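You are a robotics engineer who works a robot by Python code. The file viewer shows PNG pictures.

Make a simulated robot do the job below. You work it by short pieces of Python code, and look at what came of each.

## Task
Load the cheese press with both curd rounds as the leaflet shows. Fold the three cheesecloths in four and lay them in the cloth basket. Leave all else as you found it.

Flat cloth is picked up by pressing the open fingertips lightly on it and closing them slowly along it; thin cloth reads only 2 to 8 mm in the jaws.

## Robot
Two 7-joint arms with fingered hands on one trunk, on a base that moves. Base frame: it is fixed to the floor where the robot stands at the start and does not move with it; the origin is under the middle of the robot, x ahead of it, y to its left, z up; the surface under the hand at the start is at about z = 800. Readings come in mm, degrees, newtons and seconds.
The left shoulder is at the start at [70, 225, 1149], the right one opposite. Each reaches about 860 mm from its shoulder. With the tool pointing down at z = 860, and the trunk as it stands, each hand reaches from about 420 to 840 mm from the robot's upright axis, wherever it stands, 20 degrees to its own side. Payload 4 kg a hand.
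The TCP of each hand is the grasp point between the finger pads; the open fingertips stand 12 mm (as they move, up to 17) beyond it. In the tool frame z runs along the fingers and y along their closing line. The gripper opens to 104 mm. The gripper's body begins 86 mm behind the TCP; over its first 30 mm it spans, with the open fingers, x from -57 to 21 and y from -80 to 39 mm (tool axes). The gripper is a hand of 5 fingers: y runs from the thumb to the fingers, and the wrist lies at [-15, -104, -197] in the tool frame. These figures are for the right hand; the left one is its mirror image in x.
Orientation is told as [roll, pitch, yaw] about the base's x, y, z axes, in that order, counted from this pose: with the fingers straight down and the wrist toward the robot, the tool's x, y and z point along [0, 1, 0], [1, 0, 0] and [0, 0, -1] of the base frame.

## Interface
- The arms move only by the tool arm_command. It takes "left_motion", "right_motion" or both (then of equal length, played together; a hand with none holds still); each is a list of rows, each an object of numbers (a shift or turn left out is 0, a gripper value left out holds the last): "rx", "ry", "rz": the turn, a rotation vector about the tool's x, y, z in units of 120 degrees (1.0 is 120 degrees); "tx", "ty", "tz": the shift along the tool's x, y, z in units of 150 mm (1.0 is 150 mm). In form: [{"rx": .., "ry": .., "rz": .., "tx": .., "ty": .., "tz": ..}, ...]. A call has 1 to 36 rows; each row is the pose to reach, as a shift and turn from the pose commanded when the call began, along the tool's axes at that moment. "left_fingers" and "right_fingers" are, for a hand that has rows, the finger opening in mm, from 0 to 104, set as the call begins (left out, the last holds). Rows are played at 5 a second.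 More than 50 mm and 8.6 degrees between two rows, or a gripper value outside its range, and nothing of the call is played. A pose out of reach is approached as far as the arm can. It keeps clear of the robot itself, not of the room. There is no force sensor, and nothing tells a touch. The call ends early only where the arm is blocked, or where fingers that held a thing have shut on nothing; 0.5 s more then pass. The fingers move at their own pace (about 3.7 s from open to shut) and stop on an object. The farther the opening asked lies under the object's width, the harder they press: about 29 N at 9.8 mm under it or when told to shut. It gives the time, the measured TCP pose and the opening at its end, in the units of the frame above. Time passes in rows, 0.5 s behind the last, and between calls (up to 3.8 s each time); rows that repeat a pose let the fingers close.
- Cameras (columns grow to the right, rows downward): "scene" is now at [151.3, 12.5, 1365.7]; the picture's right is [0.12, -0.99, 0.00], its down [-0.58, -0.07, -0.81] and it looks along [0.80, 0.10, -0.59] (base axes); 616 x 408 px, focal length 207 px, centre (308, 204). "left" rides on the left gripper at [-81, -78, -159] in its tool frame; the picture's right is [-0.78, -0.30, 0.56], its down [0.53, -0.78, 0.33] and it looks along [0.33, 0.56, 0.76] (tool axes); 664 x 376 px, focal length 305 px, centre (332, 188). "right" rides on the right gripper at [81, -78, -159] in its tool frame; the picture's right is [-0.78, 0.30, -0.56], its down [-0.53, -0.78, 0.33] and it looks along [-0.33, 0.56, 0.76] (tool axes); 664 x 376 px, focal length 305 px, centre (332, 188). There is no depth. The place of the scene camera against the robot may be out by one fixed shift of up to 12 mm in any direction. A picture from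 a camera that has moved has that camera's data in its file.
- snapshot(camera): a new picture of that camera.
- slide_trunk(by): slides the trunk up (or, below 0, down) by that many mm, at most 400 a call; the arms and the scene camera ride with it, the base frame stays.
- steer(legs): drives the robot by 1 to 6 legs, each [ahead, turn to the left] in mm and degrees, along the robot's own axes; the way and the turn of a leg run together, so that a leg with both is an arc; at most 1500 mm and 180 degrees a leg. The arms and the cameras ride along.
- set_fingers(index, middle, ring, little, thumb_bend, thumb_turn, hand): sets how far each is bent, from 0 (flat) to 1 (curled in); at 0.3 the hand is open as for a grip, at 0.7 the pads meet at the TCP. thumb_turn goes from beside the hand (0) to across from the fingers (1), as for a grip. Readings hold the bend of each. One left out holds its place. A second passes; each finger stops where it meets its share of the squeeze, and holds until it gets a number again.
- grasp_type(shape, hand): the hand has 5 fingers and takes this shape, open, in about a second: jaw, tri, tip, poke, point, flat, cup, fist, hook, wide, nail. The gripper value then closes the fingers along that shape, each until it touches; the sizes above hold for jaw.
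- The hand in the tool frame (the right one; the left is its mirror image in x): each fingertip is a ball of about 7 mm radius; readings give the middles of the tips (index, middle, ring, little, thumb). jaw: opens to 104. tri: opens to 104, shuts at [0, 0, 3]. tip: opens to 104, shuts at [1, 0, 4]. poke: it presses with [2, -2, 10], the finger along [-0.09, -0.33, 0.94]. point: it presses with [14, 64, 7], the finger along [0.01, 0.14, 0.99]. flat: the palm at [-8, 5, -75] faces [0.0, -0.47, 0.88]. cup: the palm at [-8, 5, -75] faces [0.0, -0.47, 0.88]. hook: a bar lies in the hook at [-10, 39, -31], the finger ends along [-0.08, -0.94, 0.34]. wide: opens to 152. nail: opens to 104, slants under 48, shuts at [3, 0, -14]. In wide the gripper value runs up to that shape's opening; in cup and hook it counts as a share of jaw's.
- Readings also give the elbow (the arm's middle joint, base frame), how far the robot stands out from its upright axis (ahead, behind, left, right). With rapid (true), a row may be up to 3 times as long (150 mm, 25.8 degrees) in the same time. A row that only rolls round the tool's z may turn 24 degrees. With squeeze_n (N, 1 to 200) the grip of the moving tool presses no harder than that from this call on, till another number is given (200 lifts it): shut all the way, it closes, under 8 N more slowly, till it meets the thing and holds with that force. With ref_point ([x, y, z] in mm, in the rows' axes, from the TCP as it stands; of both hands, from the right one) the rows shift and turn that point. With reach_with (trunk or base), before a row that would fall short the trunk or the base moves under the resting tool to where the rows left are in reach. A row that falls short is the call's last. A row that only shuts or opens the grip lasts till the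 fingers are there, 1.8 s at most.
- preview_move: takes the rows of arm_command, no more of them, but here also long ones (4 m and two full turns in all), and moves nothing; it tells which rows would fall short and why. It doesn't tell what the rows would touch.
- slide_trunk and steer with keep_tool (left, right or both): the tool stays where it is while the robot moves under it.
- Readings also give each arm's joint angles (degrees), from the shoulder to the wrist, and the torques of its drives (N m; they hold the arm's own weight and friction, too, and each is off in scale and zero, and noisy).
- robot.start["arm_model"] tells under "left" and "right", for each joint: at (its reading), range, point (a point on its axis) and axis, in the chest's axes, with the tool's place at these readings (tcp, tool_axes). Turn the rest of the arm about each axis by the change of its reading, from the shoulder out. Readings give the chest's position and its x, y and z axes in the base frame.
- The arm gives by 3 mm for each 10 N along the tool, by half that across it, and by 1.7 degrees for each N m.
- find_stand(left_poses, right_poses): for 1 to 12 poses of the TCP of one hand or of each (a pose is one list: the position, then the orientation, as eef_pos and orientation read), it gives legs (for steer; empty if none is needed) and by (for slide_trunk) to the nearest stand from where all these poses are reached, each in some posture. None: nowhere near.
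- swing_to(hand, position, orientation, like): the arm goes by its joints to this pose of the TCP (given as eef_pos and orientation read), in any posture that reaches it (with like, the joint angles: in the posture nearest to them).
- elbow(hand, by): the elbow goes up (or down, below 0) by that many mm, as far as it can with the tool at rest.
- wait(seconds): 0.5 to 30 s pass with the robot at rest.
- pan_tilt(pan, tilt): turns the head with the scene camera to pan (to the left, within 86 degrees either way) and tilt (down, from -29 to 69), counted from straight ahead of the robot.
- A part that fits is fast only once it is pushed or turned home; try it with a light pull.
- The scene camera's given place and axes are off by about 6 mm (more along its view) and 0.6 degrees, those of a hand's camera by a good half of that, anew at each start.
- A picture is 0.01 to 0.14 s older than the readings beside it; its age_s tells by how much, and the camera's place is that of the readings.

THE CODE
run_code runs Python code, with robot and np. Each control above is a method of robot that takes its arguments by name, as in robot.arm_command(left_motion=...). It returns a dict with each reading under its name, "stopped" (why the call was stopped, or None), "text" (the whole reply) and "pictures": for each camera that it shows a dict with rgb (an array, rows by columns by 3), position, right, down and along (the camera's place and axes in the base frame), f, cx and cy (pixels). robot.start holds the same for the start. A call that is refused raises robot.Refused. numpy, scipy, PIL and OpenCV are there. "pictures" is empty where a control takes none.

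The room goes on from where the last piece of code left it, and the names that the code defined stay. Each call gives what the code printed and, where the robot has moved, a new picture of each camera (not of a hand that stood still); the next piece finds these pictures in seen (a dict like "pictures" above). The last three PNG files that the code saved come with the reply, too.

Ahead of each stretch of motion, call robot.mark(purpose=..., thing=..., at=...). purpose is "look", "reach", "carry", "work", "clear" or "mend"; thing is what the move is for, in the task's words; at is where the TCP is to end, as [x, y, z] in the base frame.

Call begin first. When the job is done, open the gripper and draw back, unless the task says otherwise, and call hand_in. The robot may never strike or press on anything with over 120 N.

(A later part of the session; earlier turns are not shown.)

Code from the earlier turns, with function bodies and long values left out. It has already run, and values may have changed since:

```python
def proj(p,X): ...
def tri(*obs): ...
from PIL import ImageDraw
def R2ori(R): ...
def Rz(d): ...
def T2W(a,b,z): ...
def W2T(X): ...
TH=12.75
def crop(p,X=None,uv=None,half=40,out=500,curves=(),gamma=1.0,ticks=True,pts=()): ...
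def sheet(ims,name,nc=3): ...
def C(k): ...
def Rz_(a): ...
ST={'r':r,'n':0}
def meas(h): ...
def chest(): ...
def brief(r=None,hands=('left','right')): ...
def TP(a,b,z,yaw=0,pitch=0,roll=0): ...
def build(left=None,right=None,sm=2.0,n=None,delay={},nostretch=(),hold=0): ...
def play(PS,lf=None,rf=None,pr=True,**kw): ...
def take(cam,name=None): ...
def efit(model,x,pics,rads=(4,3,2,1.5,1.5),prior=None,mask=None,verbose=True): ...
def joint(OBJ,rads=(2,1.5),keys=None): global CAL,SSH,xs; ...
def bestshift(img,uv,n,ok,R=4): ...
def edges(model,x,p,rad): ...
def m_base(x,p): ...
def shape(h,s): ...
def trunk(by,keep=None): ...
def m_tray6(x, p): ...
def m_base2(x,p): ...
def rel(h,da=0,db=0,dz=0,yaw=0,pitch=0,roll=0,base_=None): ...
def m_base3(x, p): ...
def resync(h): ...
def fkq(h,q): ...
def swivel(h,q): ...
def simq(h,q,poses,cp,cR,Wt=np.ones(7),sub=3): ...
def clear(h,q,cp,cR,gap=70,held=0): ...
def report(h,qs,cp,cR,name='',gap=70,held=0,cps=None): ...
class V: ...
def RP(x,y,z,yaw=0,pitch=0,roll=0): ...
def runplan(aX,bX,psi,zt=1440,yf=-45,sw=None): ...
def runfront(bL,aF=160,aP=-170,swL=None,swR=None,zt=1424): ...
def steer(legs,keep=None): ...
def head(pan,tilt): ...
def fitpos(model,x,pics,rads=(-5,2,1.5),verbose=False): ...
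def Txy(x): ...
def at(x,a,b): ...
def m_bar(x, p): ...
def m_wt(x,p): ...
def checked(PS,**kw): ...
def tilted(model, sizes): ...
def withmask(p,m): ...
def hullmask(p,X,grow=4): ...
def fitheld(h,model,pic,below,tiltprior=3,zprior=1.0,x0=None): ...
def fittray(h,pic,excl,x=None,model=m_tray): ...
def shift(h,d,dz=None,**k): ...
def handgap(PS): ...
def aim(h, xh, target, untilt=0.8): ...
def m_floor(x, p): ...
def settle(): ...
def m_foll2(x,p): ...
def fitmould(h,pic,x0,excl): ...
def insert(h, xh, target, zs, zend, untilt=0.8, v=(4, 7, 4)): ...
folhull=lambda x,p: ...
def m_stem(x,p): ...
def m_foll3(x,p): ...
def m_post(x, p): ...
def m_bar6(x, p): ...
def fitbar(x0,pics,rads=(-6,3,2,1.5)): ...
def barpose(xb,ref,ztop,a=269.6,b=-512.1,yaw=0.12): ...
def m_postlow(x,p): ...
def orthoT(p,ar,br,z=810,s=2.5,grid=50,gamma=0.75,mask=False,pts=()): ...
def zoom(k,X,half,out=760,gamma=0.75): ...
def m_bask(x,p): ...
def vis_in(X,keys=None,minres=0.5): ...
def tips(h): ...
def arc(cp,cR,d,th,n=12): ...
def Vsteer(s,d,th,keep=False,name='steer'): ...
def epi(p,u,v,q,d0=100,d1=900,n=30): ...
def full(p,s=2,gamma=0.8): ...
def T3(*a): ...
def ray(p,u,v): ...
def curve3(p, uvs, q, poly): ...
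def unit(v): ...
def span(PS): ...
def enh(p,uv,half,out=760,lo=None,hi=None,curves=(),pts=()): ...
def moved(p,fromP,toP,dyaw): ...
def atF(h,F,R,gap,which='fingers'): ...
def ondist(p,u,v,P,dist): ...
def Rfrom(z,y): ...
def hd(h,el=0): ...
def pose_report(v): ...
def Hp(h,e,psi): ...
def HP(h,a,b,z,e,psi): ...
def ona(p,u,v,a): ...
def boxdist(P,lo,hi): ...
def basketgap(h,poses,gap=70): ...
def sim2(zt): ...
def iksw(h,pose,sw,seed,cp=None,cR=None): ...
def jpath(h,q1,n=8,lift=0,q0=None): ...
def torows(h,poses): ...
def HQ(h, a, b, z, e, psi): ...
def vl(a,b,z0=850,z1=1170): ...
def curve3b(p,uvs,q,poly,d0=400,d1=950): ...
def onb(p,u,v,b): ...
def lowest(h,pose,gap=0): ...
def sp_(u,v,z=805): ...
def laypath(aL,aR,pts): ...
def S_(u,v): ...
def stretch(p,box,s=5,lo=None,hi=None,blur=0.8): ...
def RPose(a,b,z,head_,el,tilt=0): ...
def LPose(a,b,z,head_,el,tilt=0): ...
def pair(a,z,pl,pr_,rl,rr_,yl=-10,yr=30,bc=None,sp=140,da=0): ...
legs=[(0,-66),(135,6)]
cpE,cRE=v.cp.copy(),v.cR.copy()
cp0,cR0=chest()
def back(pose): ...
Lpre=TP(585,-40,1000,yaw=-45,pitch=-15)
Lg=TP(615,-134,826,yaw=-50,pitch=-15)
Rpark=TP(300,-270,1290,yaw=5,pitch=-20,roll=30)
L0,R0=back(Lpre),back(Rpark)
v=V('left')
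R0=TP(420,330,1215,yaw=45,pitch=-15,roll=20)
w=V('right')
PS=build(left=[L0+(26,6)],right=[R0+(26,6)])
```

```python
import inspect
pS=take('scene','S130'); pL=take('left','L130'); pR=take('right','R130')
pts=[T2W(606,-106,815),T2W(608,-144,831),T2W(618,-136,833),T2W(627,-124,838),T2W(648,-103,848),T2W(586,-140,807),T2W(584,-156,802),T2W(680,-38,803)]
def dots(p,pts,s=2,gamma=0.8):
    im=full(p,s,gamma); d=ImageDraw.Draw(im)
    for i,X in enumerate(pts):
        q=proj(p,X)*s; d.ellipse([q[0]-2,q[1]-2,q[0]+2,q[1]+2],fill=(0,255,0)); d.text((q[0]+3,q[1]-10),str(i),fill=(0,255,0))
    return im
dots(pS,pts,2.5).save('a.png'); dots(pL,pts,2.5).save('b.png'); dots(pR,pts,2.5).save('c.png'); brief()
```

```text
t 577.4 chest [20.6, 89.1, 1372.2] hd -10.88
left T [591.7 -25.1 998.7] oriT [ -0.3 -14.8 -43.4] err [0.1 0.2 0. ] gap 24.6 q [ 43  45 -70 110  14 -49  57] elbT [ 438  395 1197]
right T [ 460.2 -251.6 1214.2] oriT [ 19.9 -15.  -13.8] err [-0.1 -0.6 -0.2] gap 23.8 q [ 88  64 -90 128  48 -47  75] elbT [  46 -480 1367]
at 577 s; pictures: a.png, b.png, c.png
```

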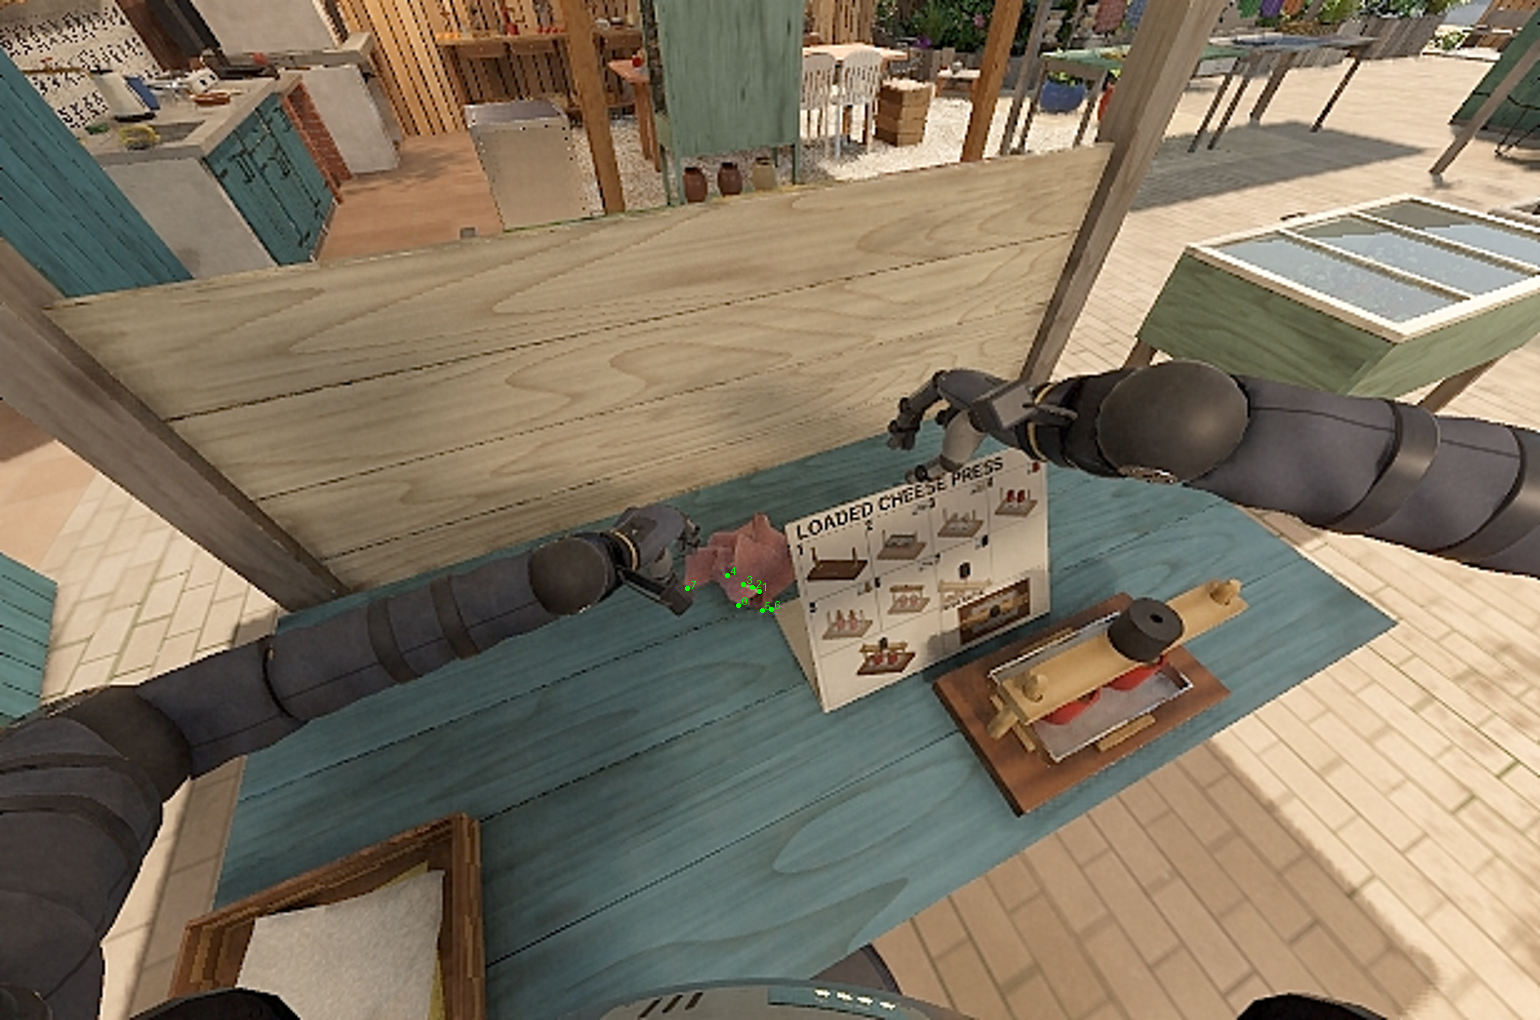

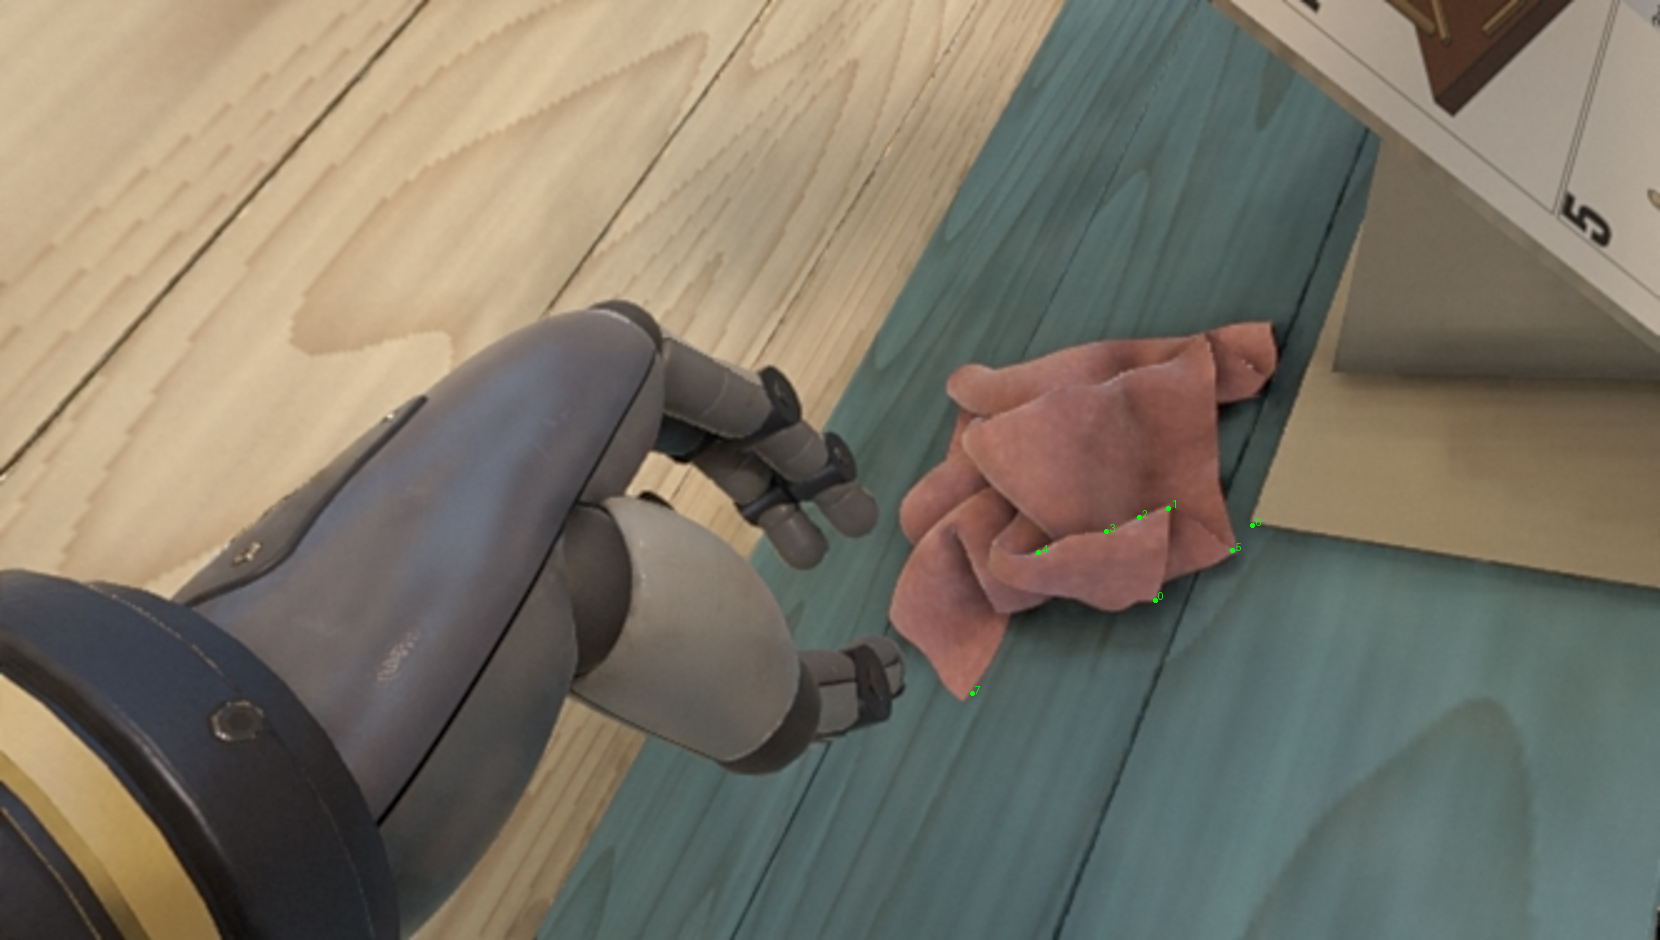

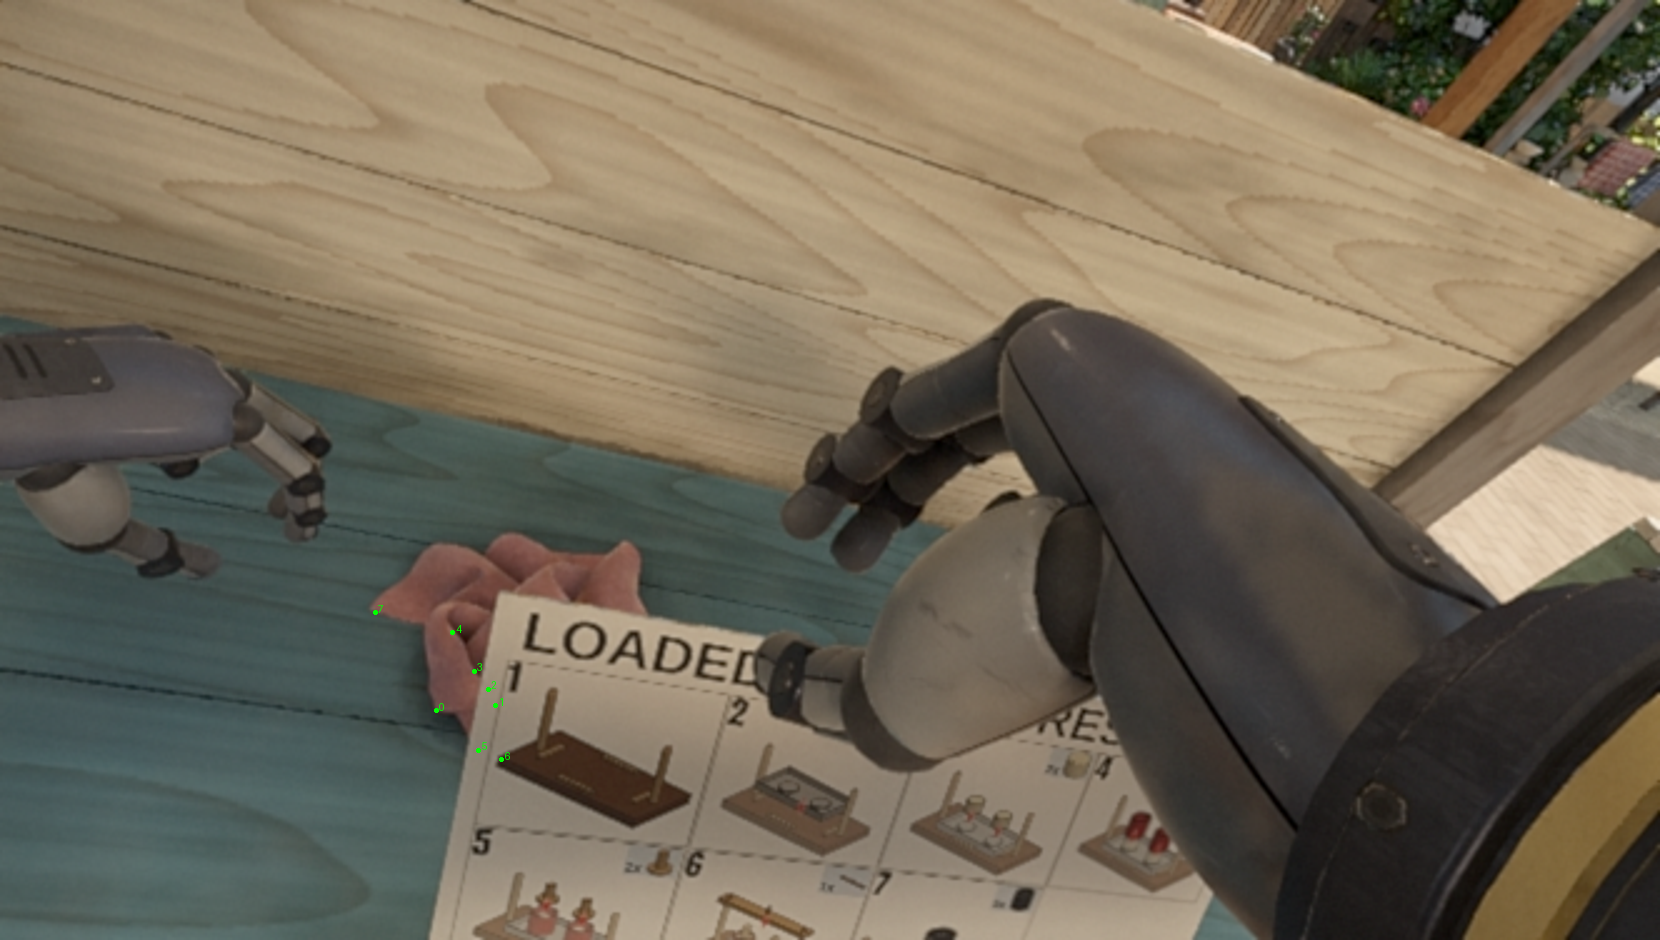

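```python
robot.mark(purpose='reach',thing='pink cheesecloth',at=list(map(float,T2W(615,-134,826))))
PS=build(left=[TP(612,-128,880,-50,-15)+(110,30),TP(615,-134,826,-50,-15)+(50,20)])
print({h:len(v) for h,v in PS.items()})
```

```text
{'left': 5}
at 577 s; pictures: none, as the robot has not moved
```

```python
PS=build(left=[TP(612,-128,880,-50,-15)+(34,7),TP(615,-134,826,-50,-15)+(14,7)])
print(len(PS['left']))
checked(PS,lf=26)
```

```text
11
left(11)     arm leaf 104 post 374 | hand leaf 28 post 286 wall 274 | marg 36 J4 | L 409-574 | sw 63..72 end 63 [ 39  17 -74  60   3 -22  54]
t 580.0 chest [18.2, 89.0, 1372.2] hd -10.88
left T [ 613.4 -133.2  826.9] oriT [  0.1 -15.1 -49.7] err [-1.6  0.8  0.9] gap 24.6 q [ 39  17 -73  60   2 -22  54] elbT [ 412  247 1126]
at 580 s; pictures: scene, left
```

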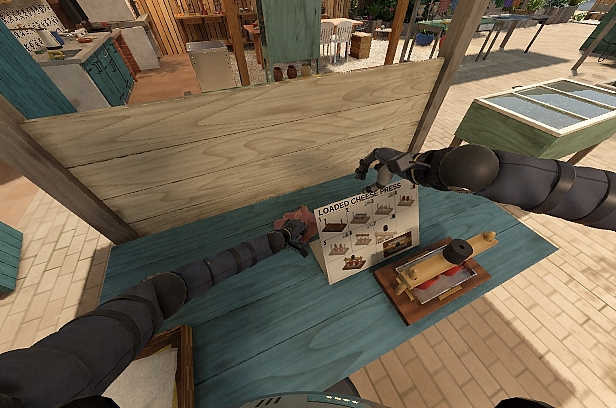

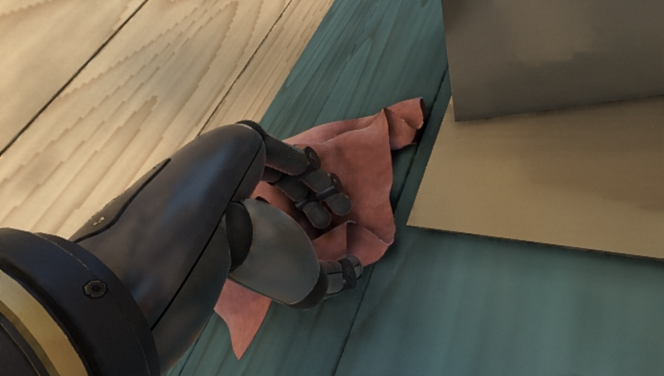

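```python
pL=take('left','L131')
crop(pL,uv=(340,230),half=80,out=1000,gamma=0.6,pts=pts[:5]+[meas('left')[0]]).save('a.png'); print(ST['r']['left_fingertips'])
```

```text
[[-8.5, 19.8, 4.1], [9.3, 20.5, 3.7], [24.9, -7.2, -55.0], [35.9, -8.1, -62.3], [-0.6, -21.0, 3.6]]
at 580 s; pictures: a.png
```

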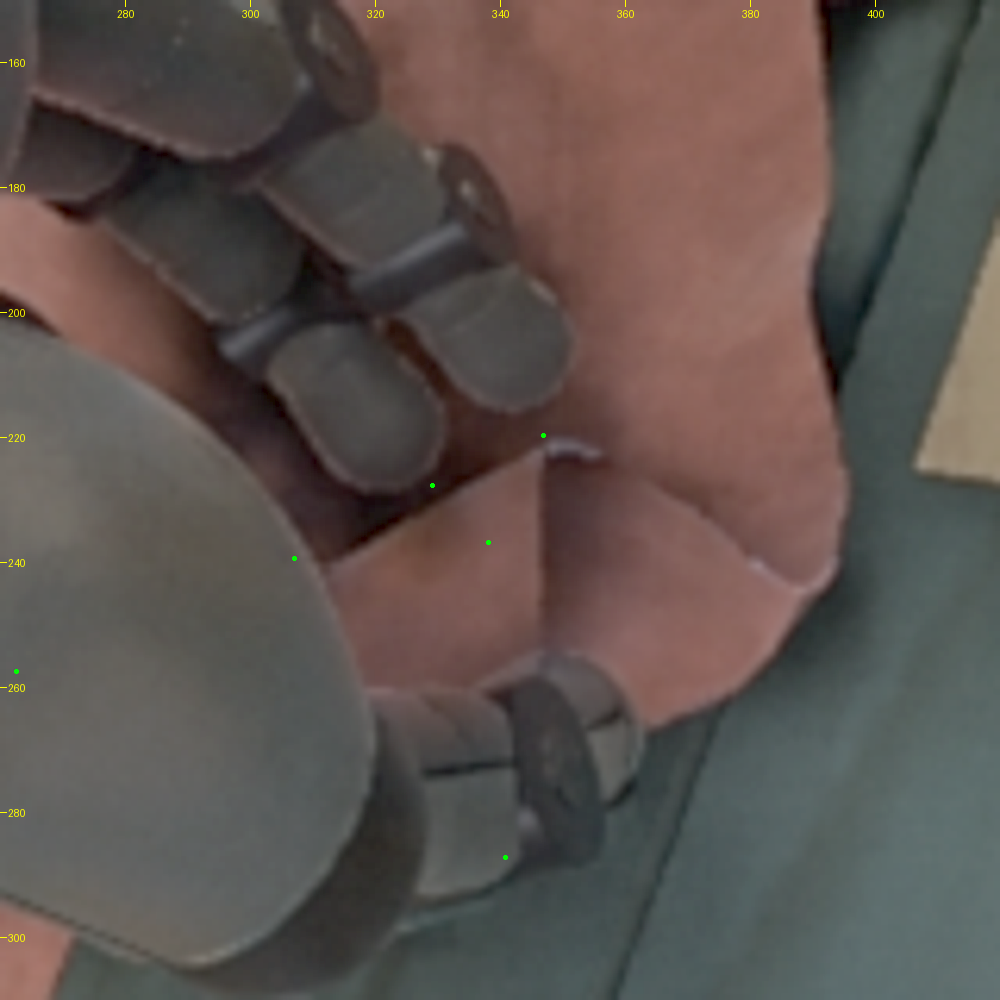

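```python
crop(C('L130'),uv=(450,215),half=50,out=900,gamma=0.7).save('a.png')
X,res=tri((C('L130'),468,203.8),(C('L131'),346.6,222.3)) if True else None
print(W2T(X),res)
p,R=meas('left'); print('tool',R.T@(X-p))
```

```text
[ 606.24 -142.15  832.48] [array([0. , 0.5]), array([-0.1, -0.8])]
tool [-11.29   3.59  -4.84]
at 580 s; pictures: a.png
```

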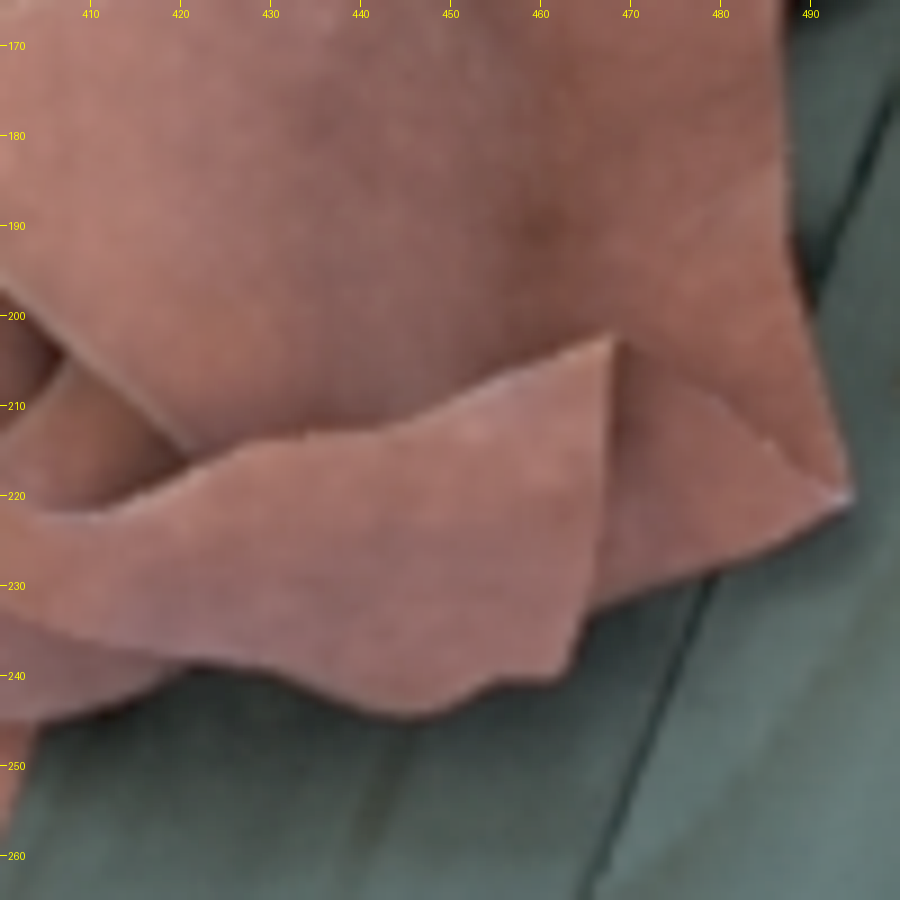

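```python
P=TP(616,-134,822,-50,-15)
play({'left':[P]*7},lf=0,squeeze_n=15); print(ST['r']['left_fingertips'])
```

```text
t 581.8 chest [18.2, 88.9, 1372.2] hd -10.88
left T [ 615.1 -133.9  823.4] oriT [  0.1 -15.2 -49.8] err [-0.9  0.1  1.4] gap 0.0 q [ 39  16 -73  59   2 -21  54] elbT [ 410  245 1125]
[[-8.1, 0.2, 3.0], [6.9, 3.8, 6.1], [25.4, -6.7, -57.9], [36.5, -8.0, -64.0], [-0.9, -7.0, 3.1]]
at 582 s; pictures: scene, left
```

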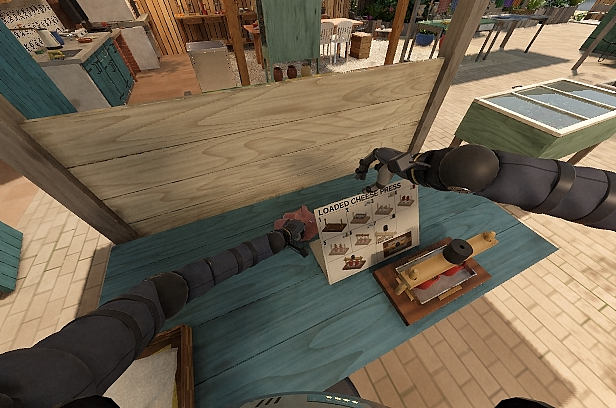

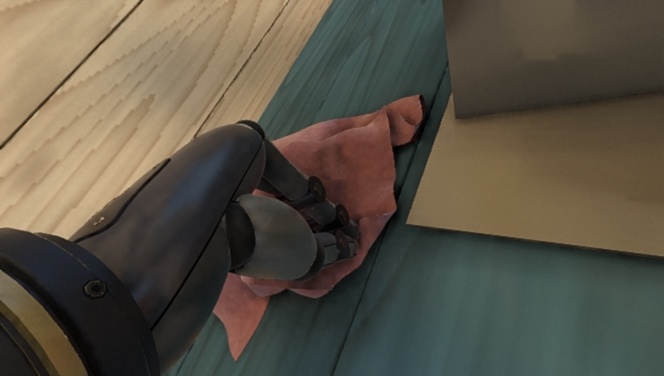

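```python
pL=take('left','L132')
crop(pL,uv=(330,240),half=80,out=1000,gamma=0.55).save('a.png')
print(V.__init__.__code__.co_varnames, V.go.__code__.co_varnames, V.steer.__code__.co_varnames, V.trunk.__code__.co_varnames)
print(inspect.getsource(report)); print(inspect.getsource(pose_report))
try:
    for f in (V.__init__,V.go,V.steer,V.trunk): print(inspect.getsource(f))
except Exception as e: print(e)
```

```text
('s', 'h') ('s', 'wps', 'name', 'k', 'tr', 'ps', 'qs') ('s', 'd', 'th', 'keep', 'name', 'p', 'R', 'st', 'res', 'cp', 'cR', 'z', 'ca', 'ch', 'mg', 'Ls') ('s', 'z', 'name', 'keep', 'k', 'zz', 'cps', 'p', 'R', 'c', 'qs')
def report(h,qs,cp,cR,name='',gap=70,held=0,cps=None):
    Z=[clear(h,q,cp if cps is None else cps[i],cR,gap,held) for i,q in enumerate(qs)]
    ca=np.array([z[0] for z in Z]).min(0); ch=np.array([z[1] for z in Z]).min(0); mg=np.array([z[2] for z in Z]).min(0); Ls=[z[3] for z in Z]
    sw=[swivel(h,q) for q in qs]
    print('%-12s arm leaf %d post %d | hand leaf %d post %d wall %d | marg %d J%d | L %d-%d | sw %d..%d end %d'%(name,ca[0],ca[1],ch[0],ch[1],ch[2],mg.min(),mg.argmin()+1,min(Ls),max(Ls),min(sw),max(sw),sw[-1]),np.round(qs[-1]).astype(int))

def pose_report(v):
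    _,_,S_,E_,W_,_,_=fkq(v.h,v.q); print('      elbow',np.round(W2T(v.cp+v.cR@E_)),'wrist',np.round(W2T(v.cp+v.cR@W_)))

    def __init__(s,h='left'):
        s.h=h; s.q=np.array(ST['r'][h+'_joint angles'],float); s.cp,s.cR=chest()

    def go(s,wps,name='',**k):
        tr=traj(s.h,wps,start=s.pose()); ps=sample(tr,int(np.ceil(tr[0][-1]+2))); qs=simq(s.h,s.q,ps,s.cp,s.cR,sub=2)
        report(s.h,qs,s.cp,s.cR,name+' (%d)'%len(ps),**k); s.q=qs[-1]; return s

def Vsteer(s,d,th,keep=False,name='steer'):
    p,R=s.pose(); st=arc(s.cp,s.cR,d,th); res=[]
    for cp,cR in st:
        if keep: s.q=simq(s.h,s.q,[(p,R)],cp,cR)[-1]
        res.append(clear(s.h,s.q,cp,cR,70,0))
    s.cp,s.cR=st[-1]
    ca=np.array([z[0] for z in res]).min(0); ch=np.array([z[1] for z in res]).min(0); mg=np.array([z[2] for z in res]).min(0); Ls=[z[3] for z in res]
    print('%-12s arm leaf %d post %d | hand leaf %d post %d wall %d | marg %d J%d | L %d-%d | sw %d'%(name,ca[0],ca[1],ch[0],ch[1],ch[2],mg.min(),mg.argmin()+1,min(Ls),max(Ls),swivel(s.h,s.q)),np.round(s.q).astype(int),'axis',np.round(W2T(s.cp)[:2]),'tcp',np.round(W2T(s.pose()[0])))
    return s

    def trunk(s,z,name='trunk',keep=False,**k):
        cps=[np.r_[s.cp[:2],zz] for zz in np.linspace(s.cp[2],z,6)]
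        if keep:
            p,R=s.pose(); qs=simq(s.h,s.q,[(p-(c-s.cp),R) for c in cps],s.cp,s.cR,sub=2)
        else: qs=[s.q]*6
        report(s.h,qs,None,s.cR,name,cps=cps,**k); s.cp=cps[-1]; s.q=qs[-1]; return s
at 582 s; pictures: a.png
```

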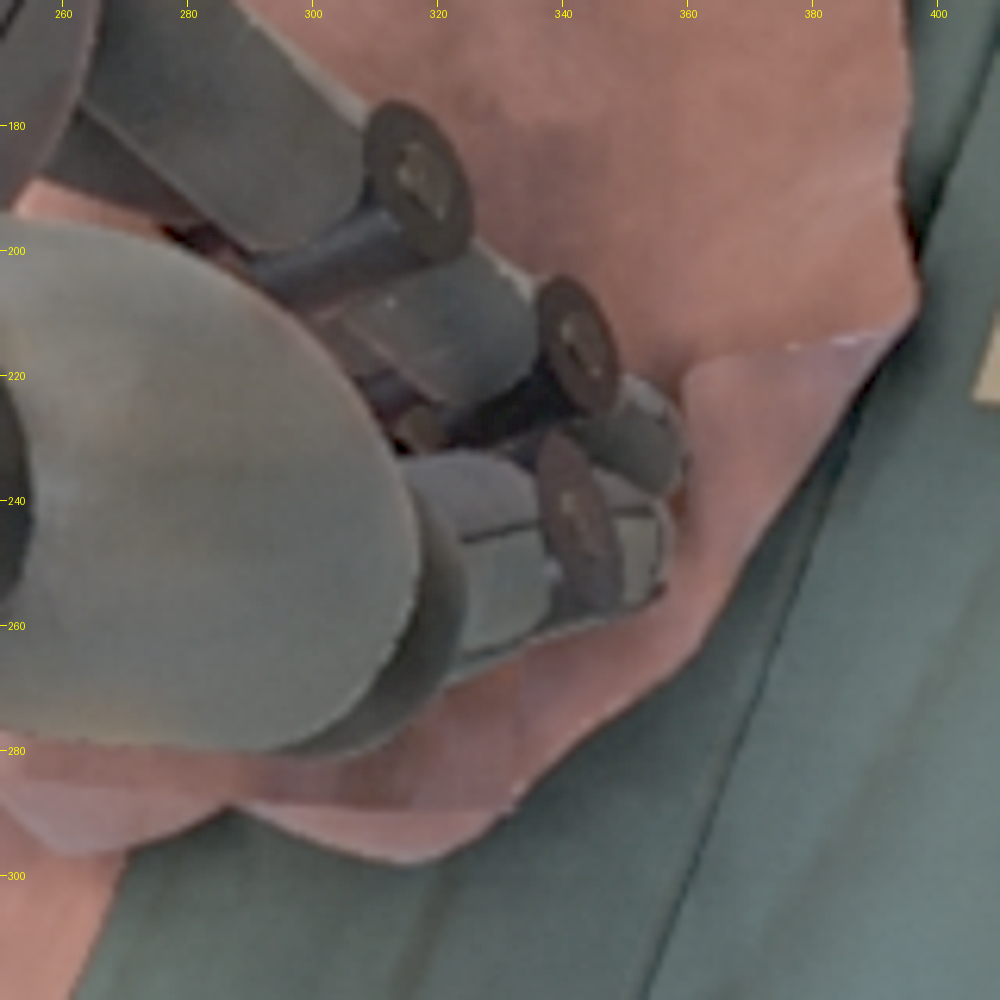

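```python
robot.mark(purpose='carry',thing='pink cheesecloth',at=list(map(float,T2W(520,40,1290))))
PS=build(left=[TP(615,-126,880,-50,-15)+(20,7)])
checked(PS); print(ST['r']['left_fingertips'])
```

```text
left(5)      arm leaf 105 post 375 | hand leaf 29 post 287 wall 273 | marg 39 J2 | L 538-575 | sw 64..67 end 67 [ 43  23 -75  73   9 -30  52]
t 583.4 chest [18.3, 88.9, 1372.2] hd -10.88
left T [ 613.6 -125.7  881.2] oriT [  0.1 -15.1 -50.2] err [-1.4  0.3  1.2] gap 0.0 q [ 42  23 -74  74   9 -30  51] elbT [ 431  279 1145]
[[-6.3, 0.1, 5.2], [8.0, 3.1, 5.1], [25.0, -4.2, -64.9], [36.2, -5.7, -70.0], [0.2, -6.1, 4.0]]
at 583 s; pictures: scene, left
```

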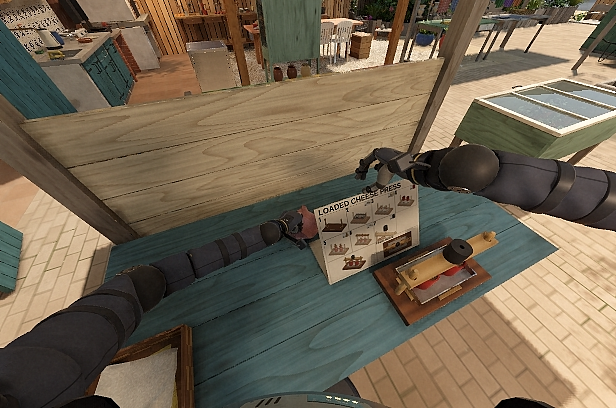

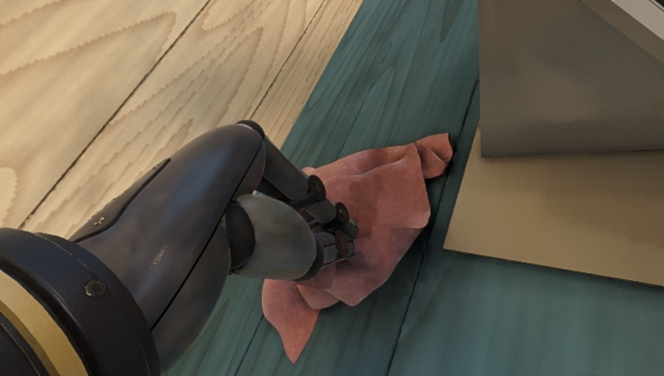

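```python
pL=take('left','L133'); pS=take('scene','S133'); pR=take('right','R133')
crop(pL,uv=(350,240),half=100,out=1000,gamma=0.55).save('a.png')
sheet([crop(pS,X=T2W(615,-126,860),half=35,out=800,gamma=0.6),crop(pR,X=T2W(615,-126,860),half=70,out=800,gamma=0.6)],'b.png',2)
```

```text
at 583 s; pictures: a.png, b.png
```

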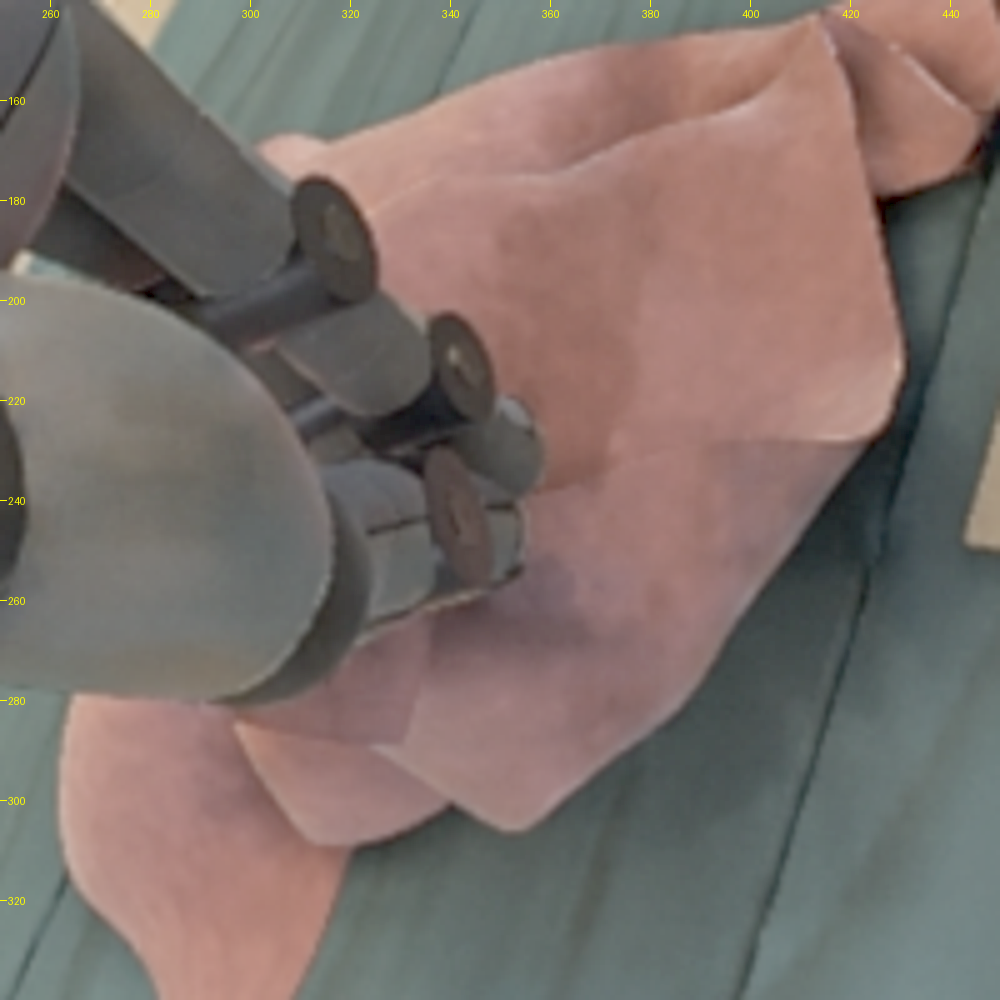

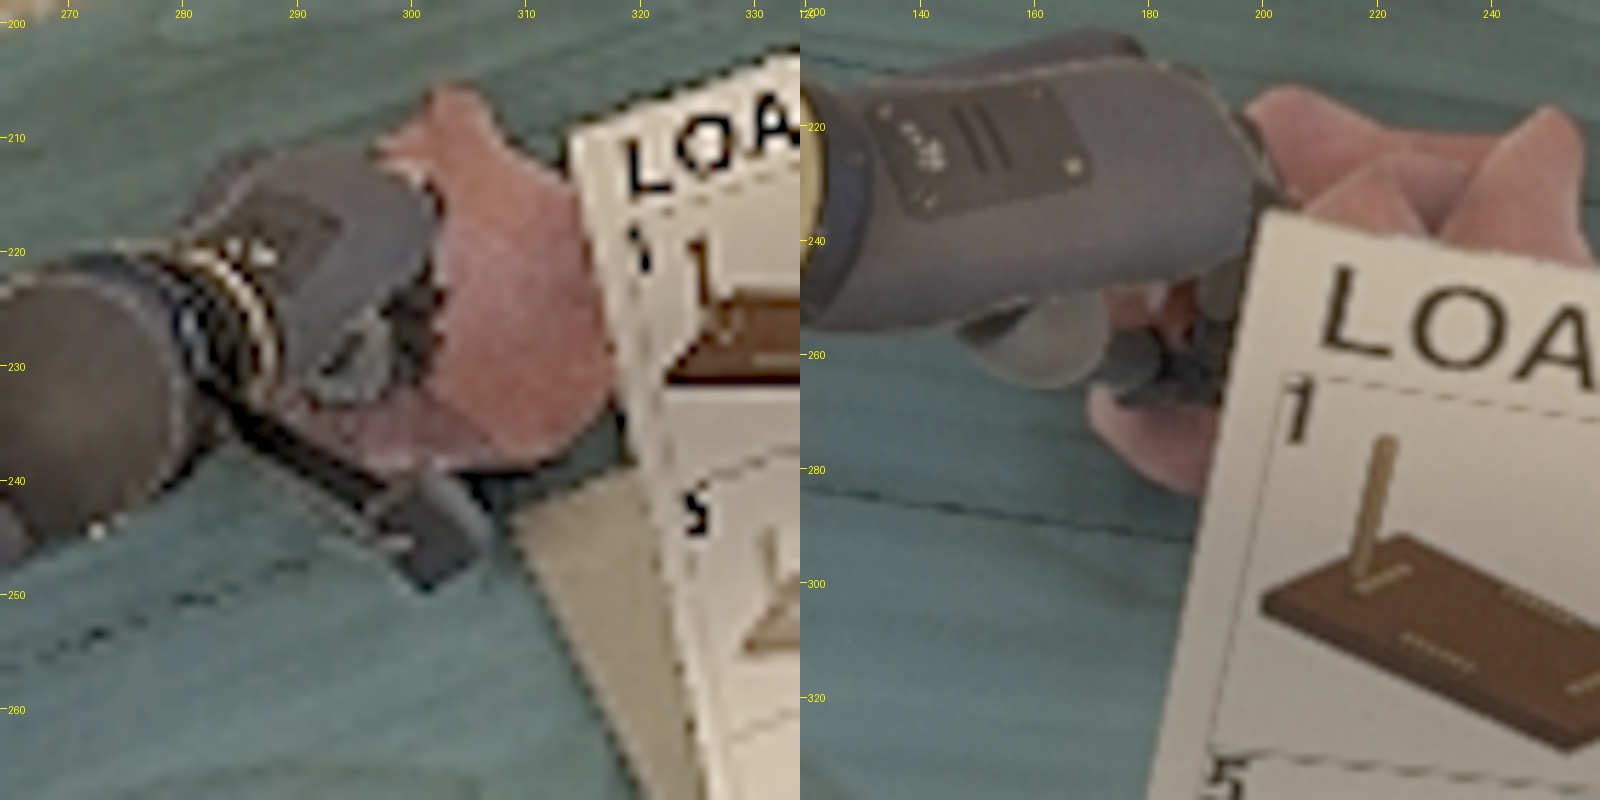

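```python
wl=[TP(620,-70,990,-50,-15)+(34,7),TP(600,-10,1140,-50,-18)+(38,7),TP(560,-5,1290,-55,-25)+(38,7)]
v=V('left').go(wl,'lift'); pose_report(v); v.steer(-180,24); pose_report(v); print(np.round(R2ori(Rz(-TH)@v.pose()[1])))
v=V('right').steer(-180,24); pose_report(v); print(np.round(R2ori(Rz(-TH)@v.pose()[1])))
PS=build(left=wl); print(len(PS['left']))
```

```text
lift (14)    arm leaf 116 post 388 | hand leaf 51 post 297 wall 271 | marg 13 J4 | L 304-529 | sw 67..77 end 75 [ 74  60 -60 131  55 -58  43]
      elbow [ 463.  446. 1332.] wrist [ 470.  149. 1425.]
steer        arm leaf 433 post 636 | hand leaf 261 post 519 wall 335 | marg 13 J4 | L 304-304 | sw 75 [ 74  60 -60 131  55 -58  43] axis [-138.  119.] tcp [ 375.  251. 1290.]
      elbow [ 103.  624. 1332.] wrist [ 231.  356. 1425.]
[  0. -25. -31.]
steer        arm leaf 345 post 316 | hand leaf 154 post 261 wall 449 | marg 16 J4 | L 318-318 | sw 90 [ 88  64 -90 128  48 -47  75] axis [-138.  119.] tcp [ 383.  -15. 1215.]
      elbow [  99. -392. 1367.] wrist [ 252. -121. 1362.]
[ 20. -15.  10.]
15
at 583 s; pictures: none, as the robot has not moved
```

```python
robot.mark(purpose='carry',thing='pink cheesecloth',at=list(map(float,T2W(560,-5,1290))))
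checked(PS); print(ST['r']['left_fingertips'])
```

```text
left(15)     arm leaf 115 post 388 | hand leaf 49 post 297 wall 271 | marg 13 J4 | L 304-531 | sw 67..78 end 75 [ 74  60 -60 131  55 -58  43]
t 586.9 chest [18.4, 89.1, 1372.7] hd -10.88
left T [ 557.4   -4.1 1291.1] oriT [  0.1 -25.  -55. ] err [-2.6  0.9  1.1] gap 0.0 q [ 75  61 -61 131  55 -58  44] elbT [ 462  448 1336]
[[-6.3, 0.1, 5.2], [8.0, 3.1, 5.1], [25.0, -4.2, -64.9], [36.2, -5.7, -70.0], [0.2, -6.1, 4.0]]
at 587 s; pictures: scene, left
```

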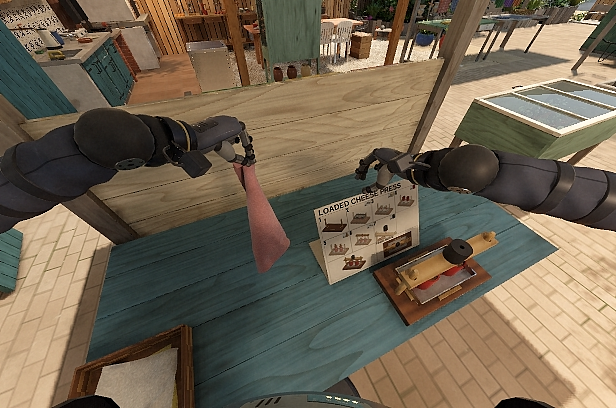

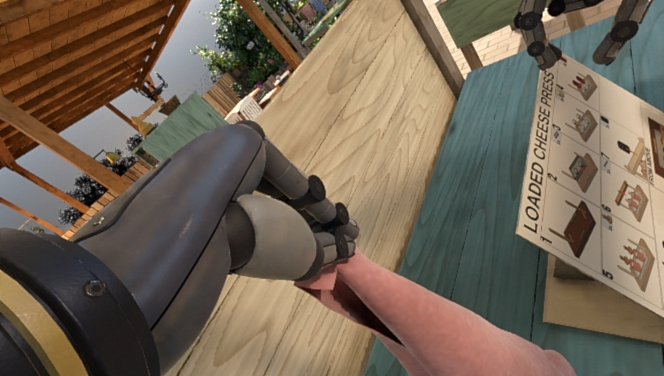

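```python
pL=take('left','L134'); pS=take('scene','S134'); pR=take('right','R134')
full(pR,2).save('a.png'); crop(pS,uv=(260,210),half=75,out=1000,gamma=0.8).save('b.png'); crop(pL,uv=(350,280),half=70,out=900,gamma=0.6).save('c.png')
```

```text
at 591 s; pictures: a.png, b.png, c.png
```

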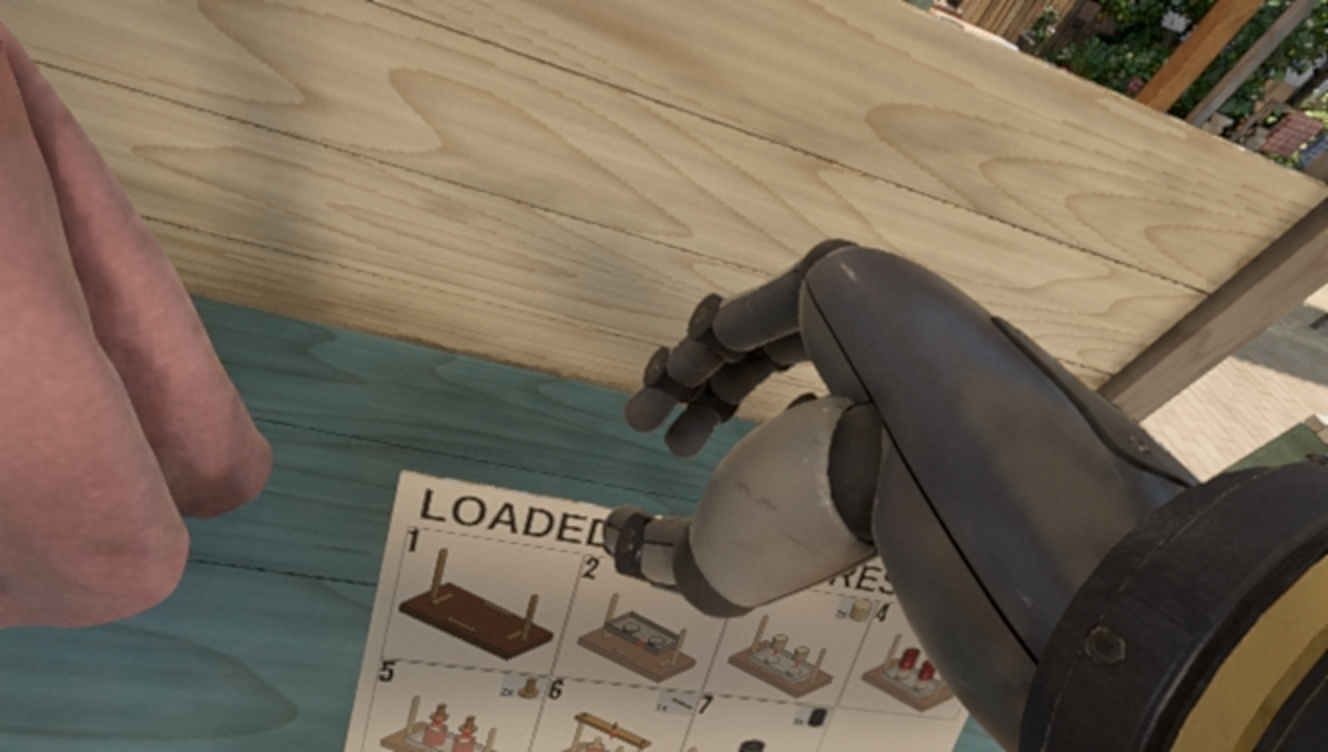

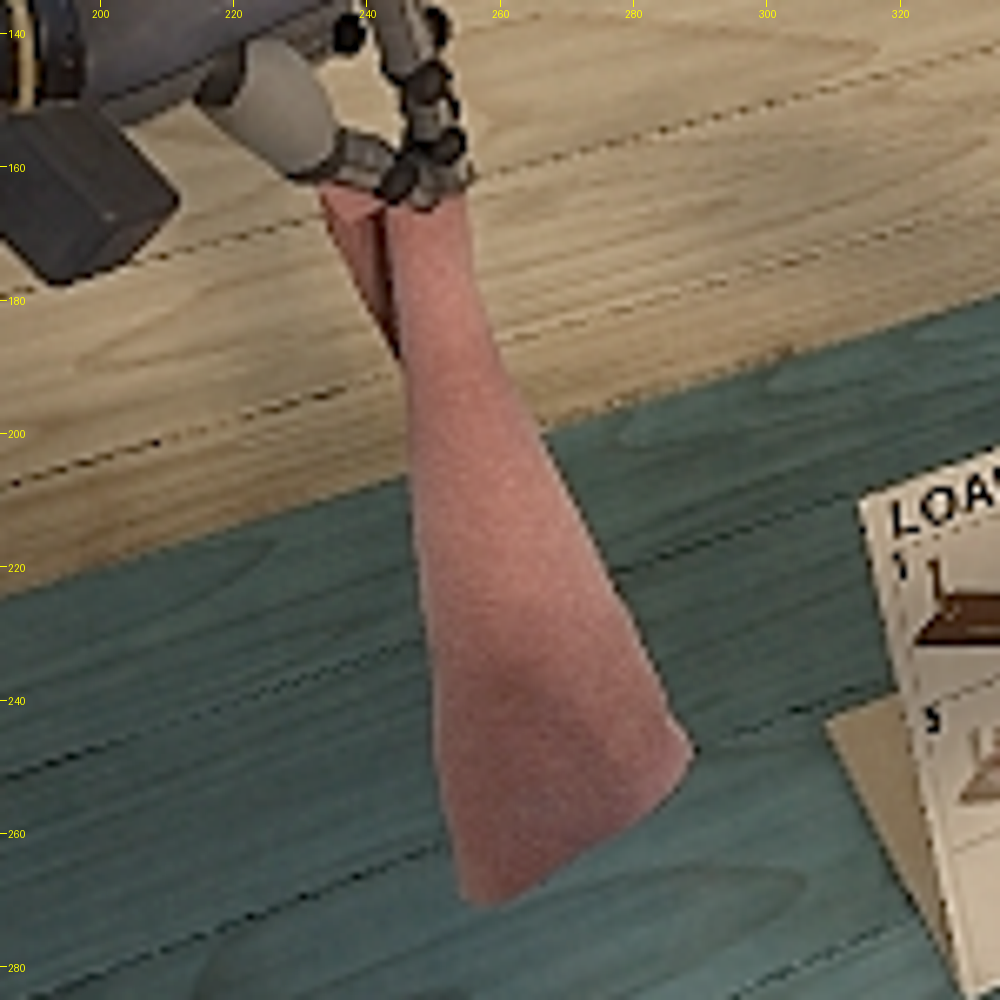

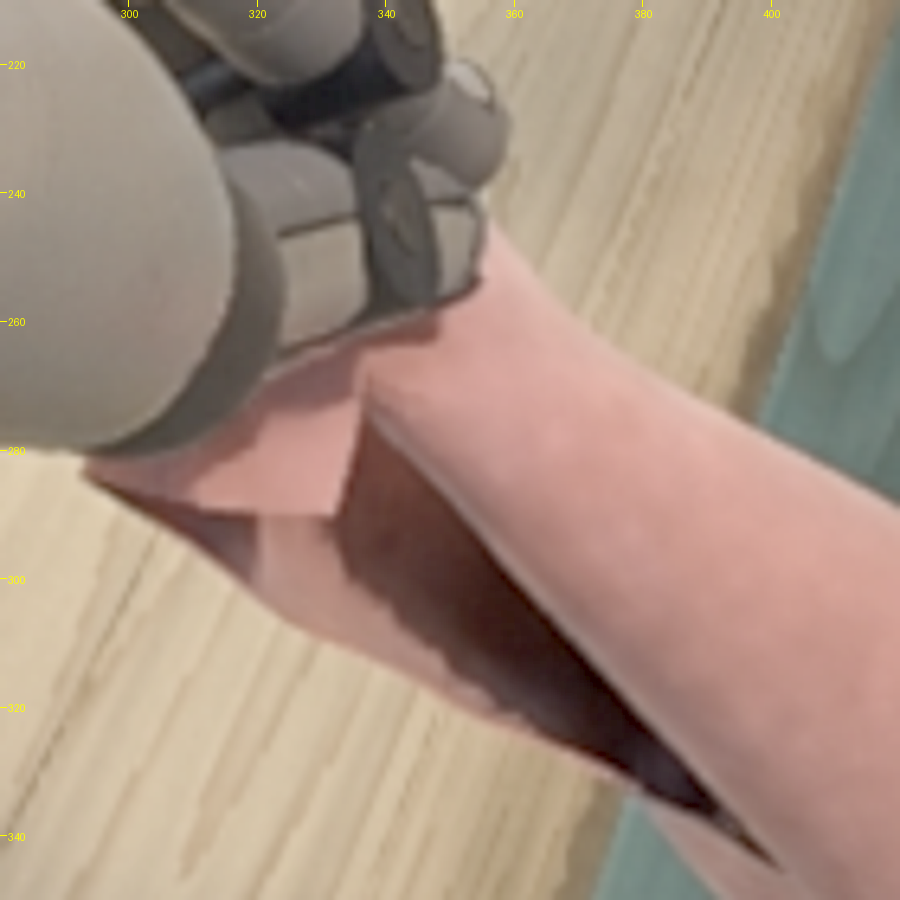

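```python
robot.mark(purpose='carry',thing='pink cheesecloth',at=list(map(float,T2W(375,251,1290))))
steer([[-180,24]])
```

```text
t 592.8 chest [-161.5, 86.4, 1372.7] hd 12.90
left T [ 372.3  250.2 1291.3] oriT [  0.1 -25.  -31.3] err [0. 0. 0.] gap 0.0 q [ 75  61 -61 131  55 -58  44] elbT [ 102  625 1336]
right T [ 380.9  -16.2 1214.8] oriT [ 19.9 -15.1  10.1] err [0. 0. 0.] gap 23.8 q [ 88  64 -90 128  48 -47  75] elbT [  96 -392 1367]
axis T [-138.4  119.9 1372.7] hdT 0.15 [-160.2, 85.8, 12.9]
at 593 s; pictures: scene, right, left
```

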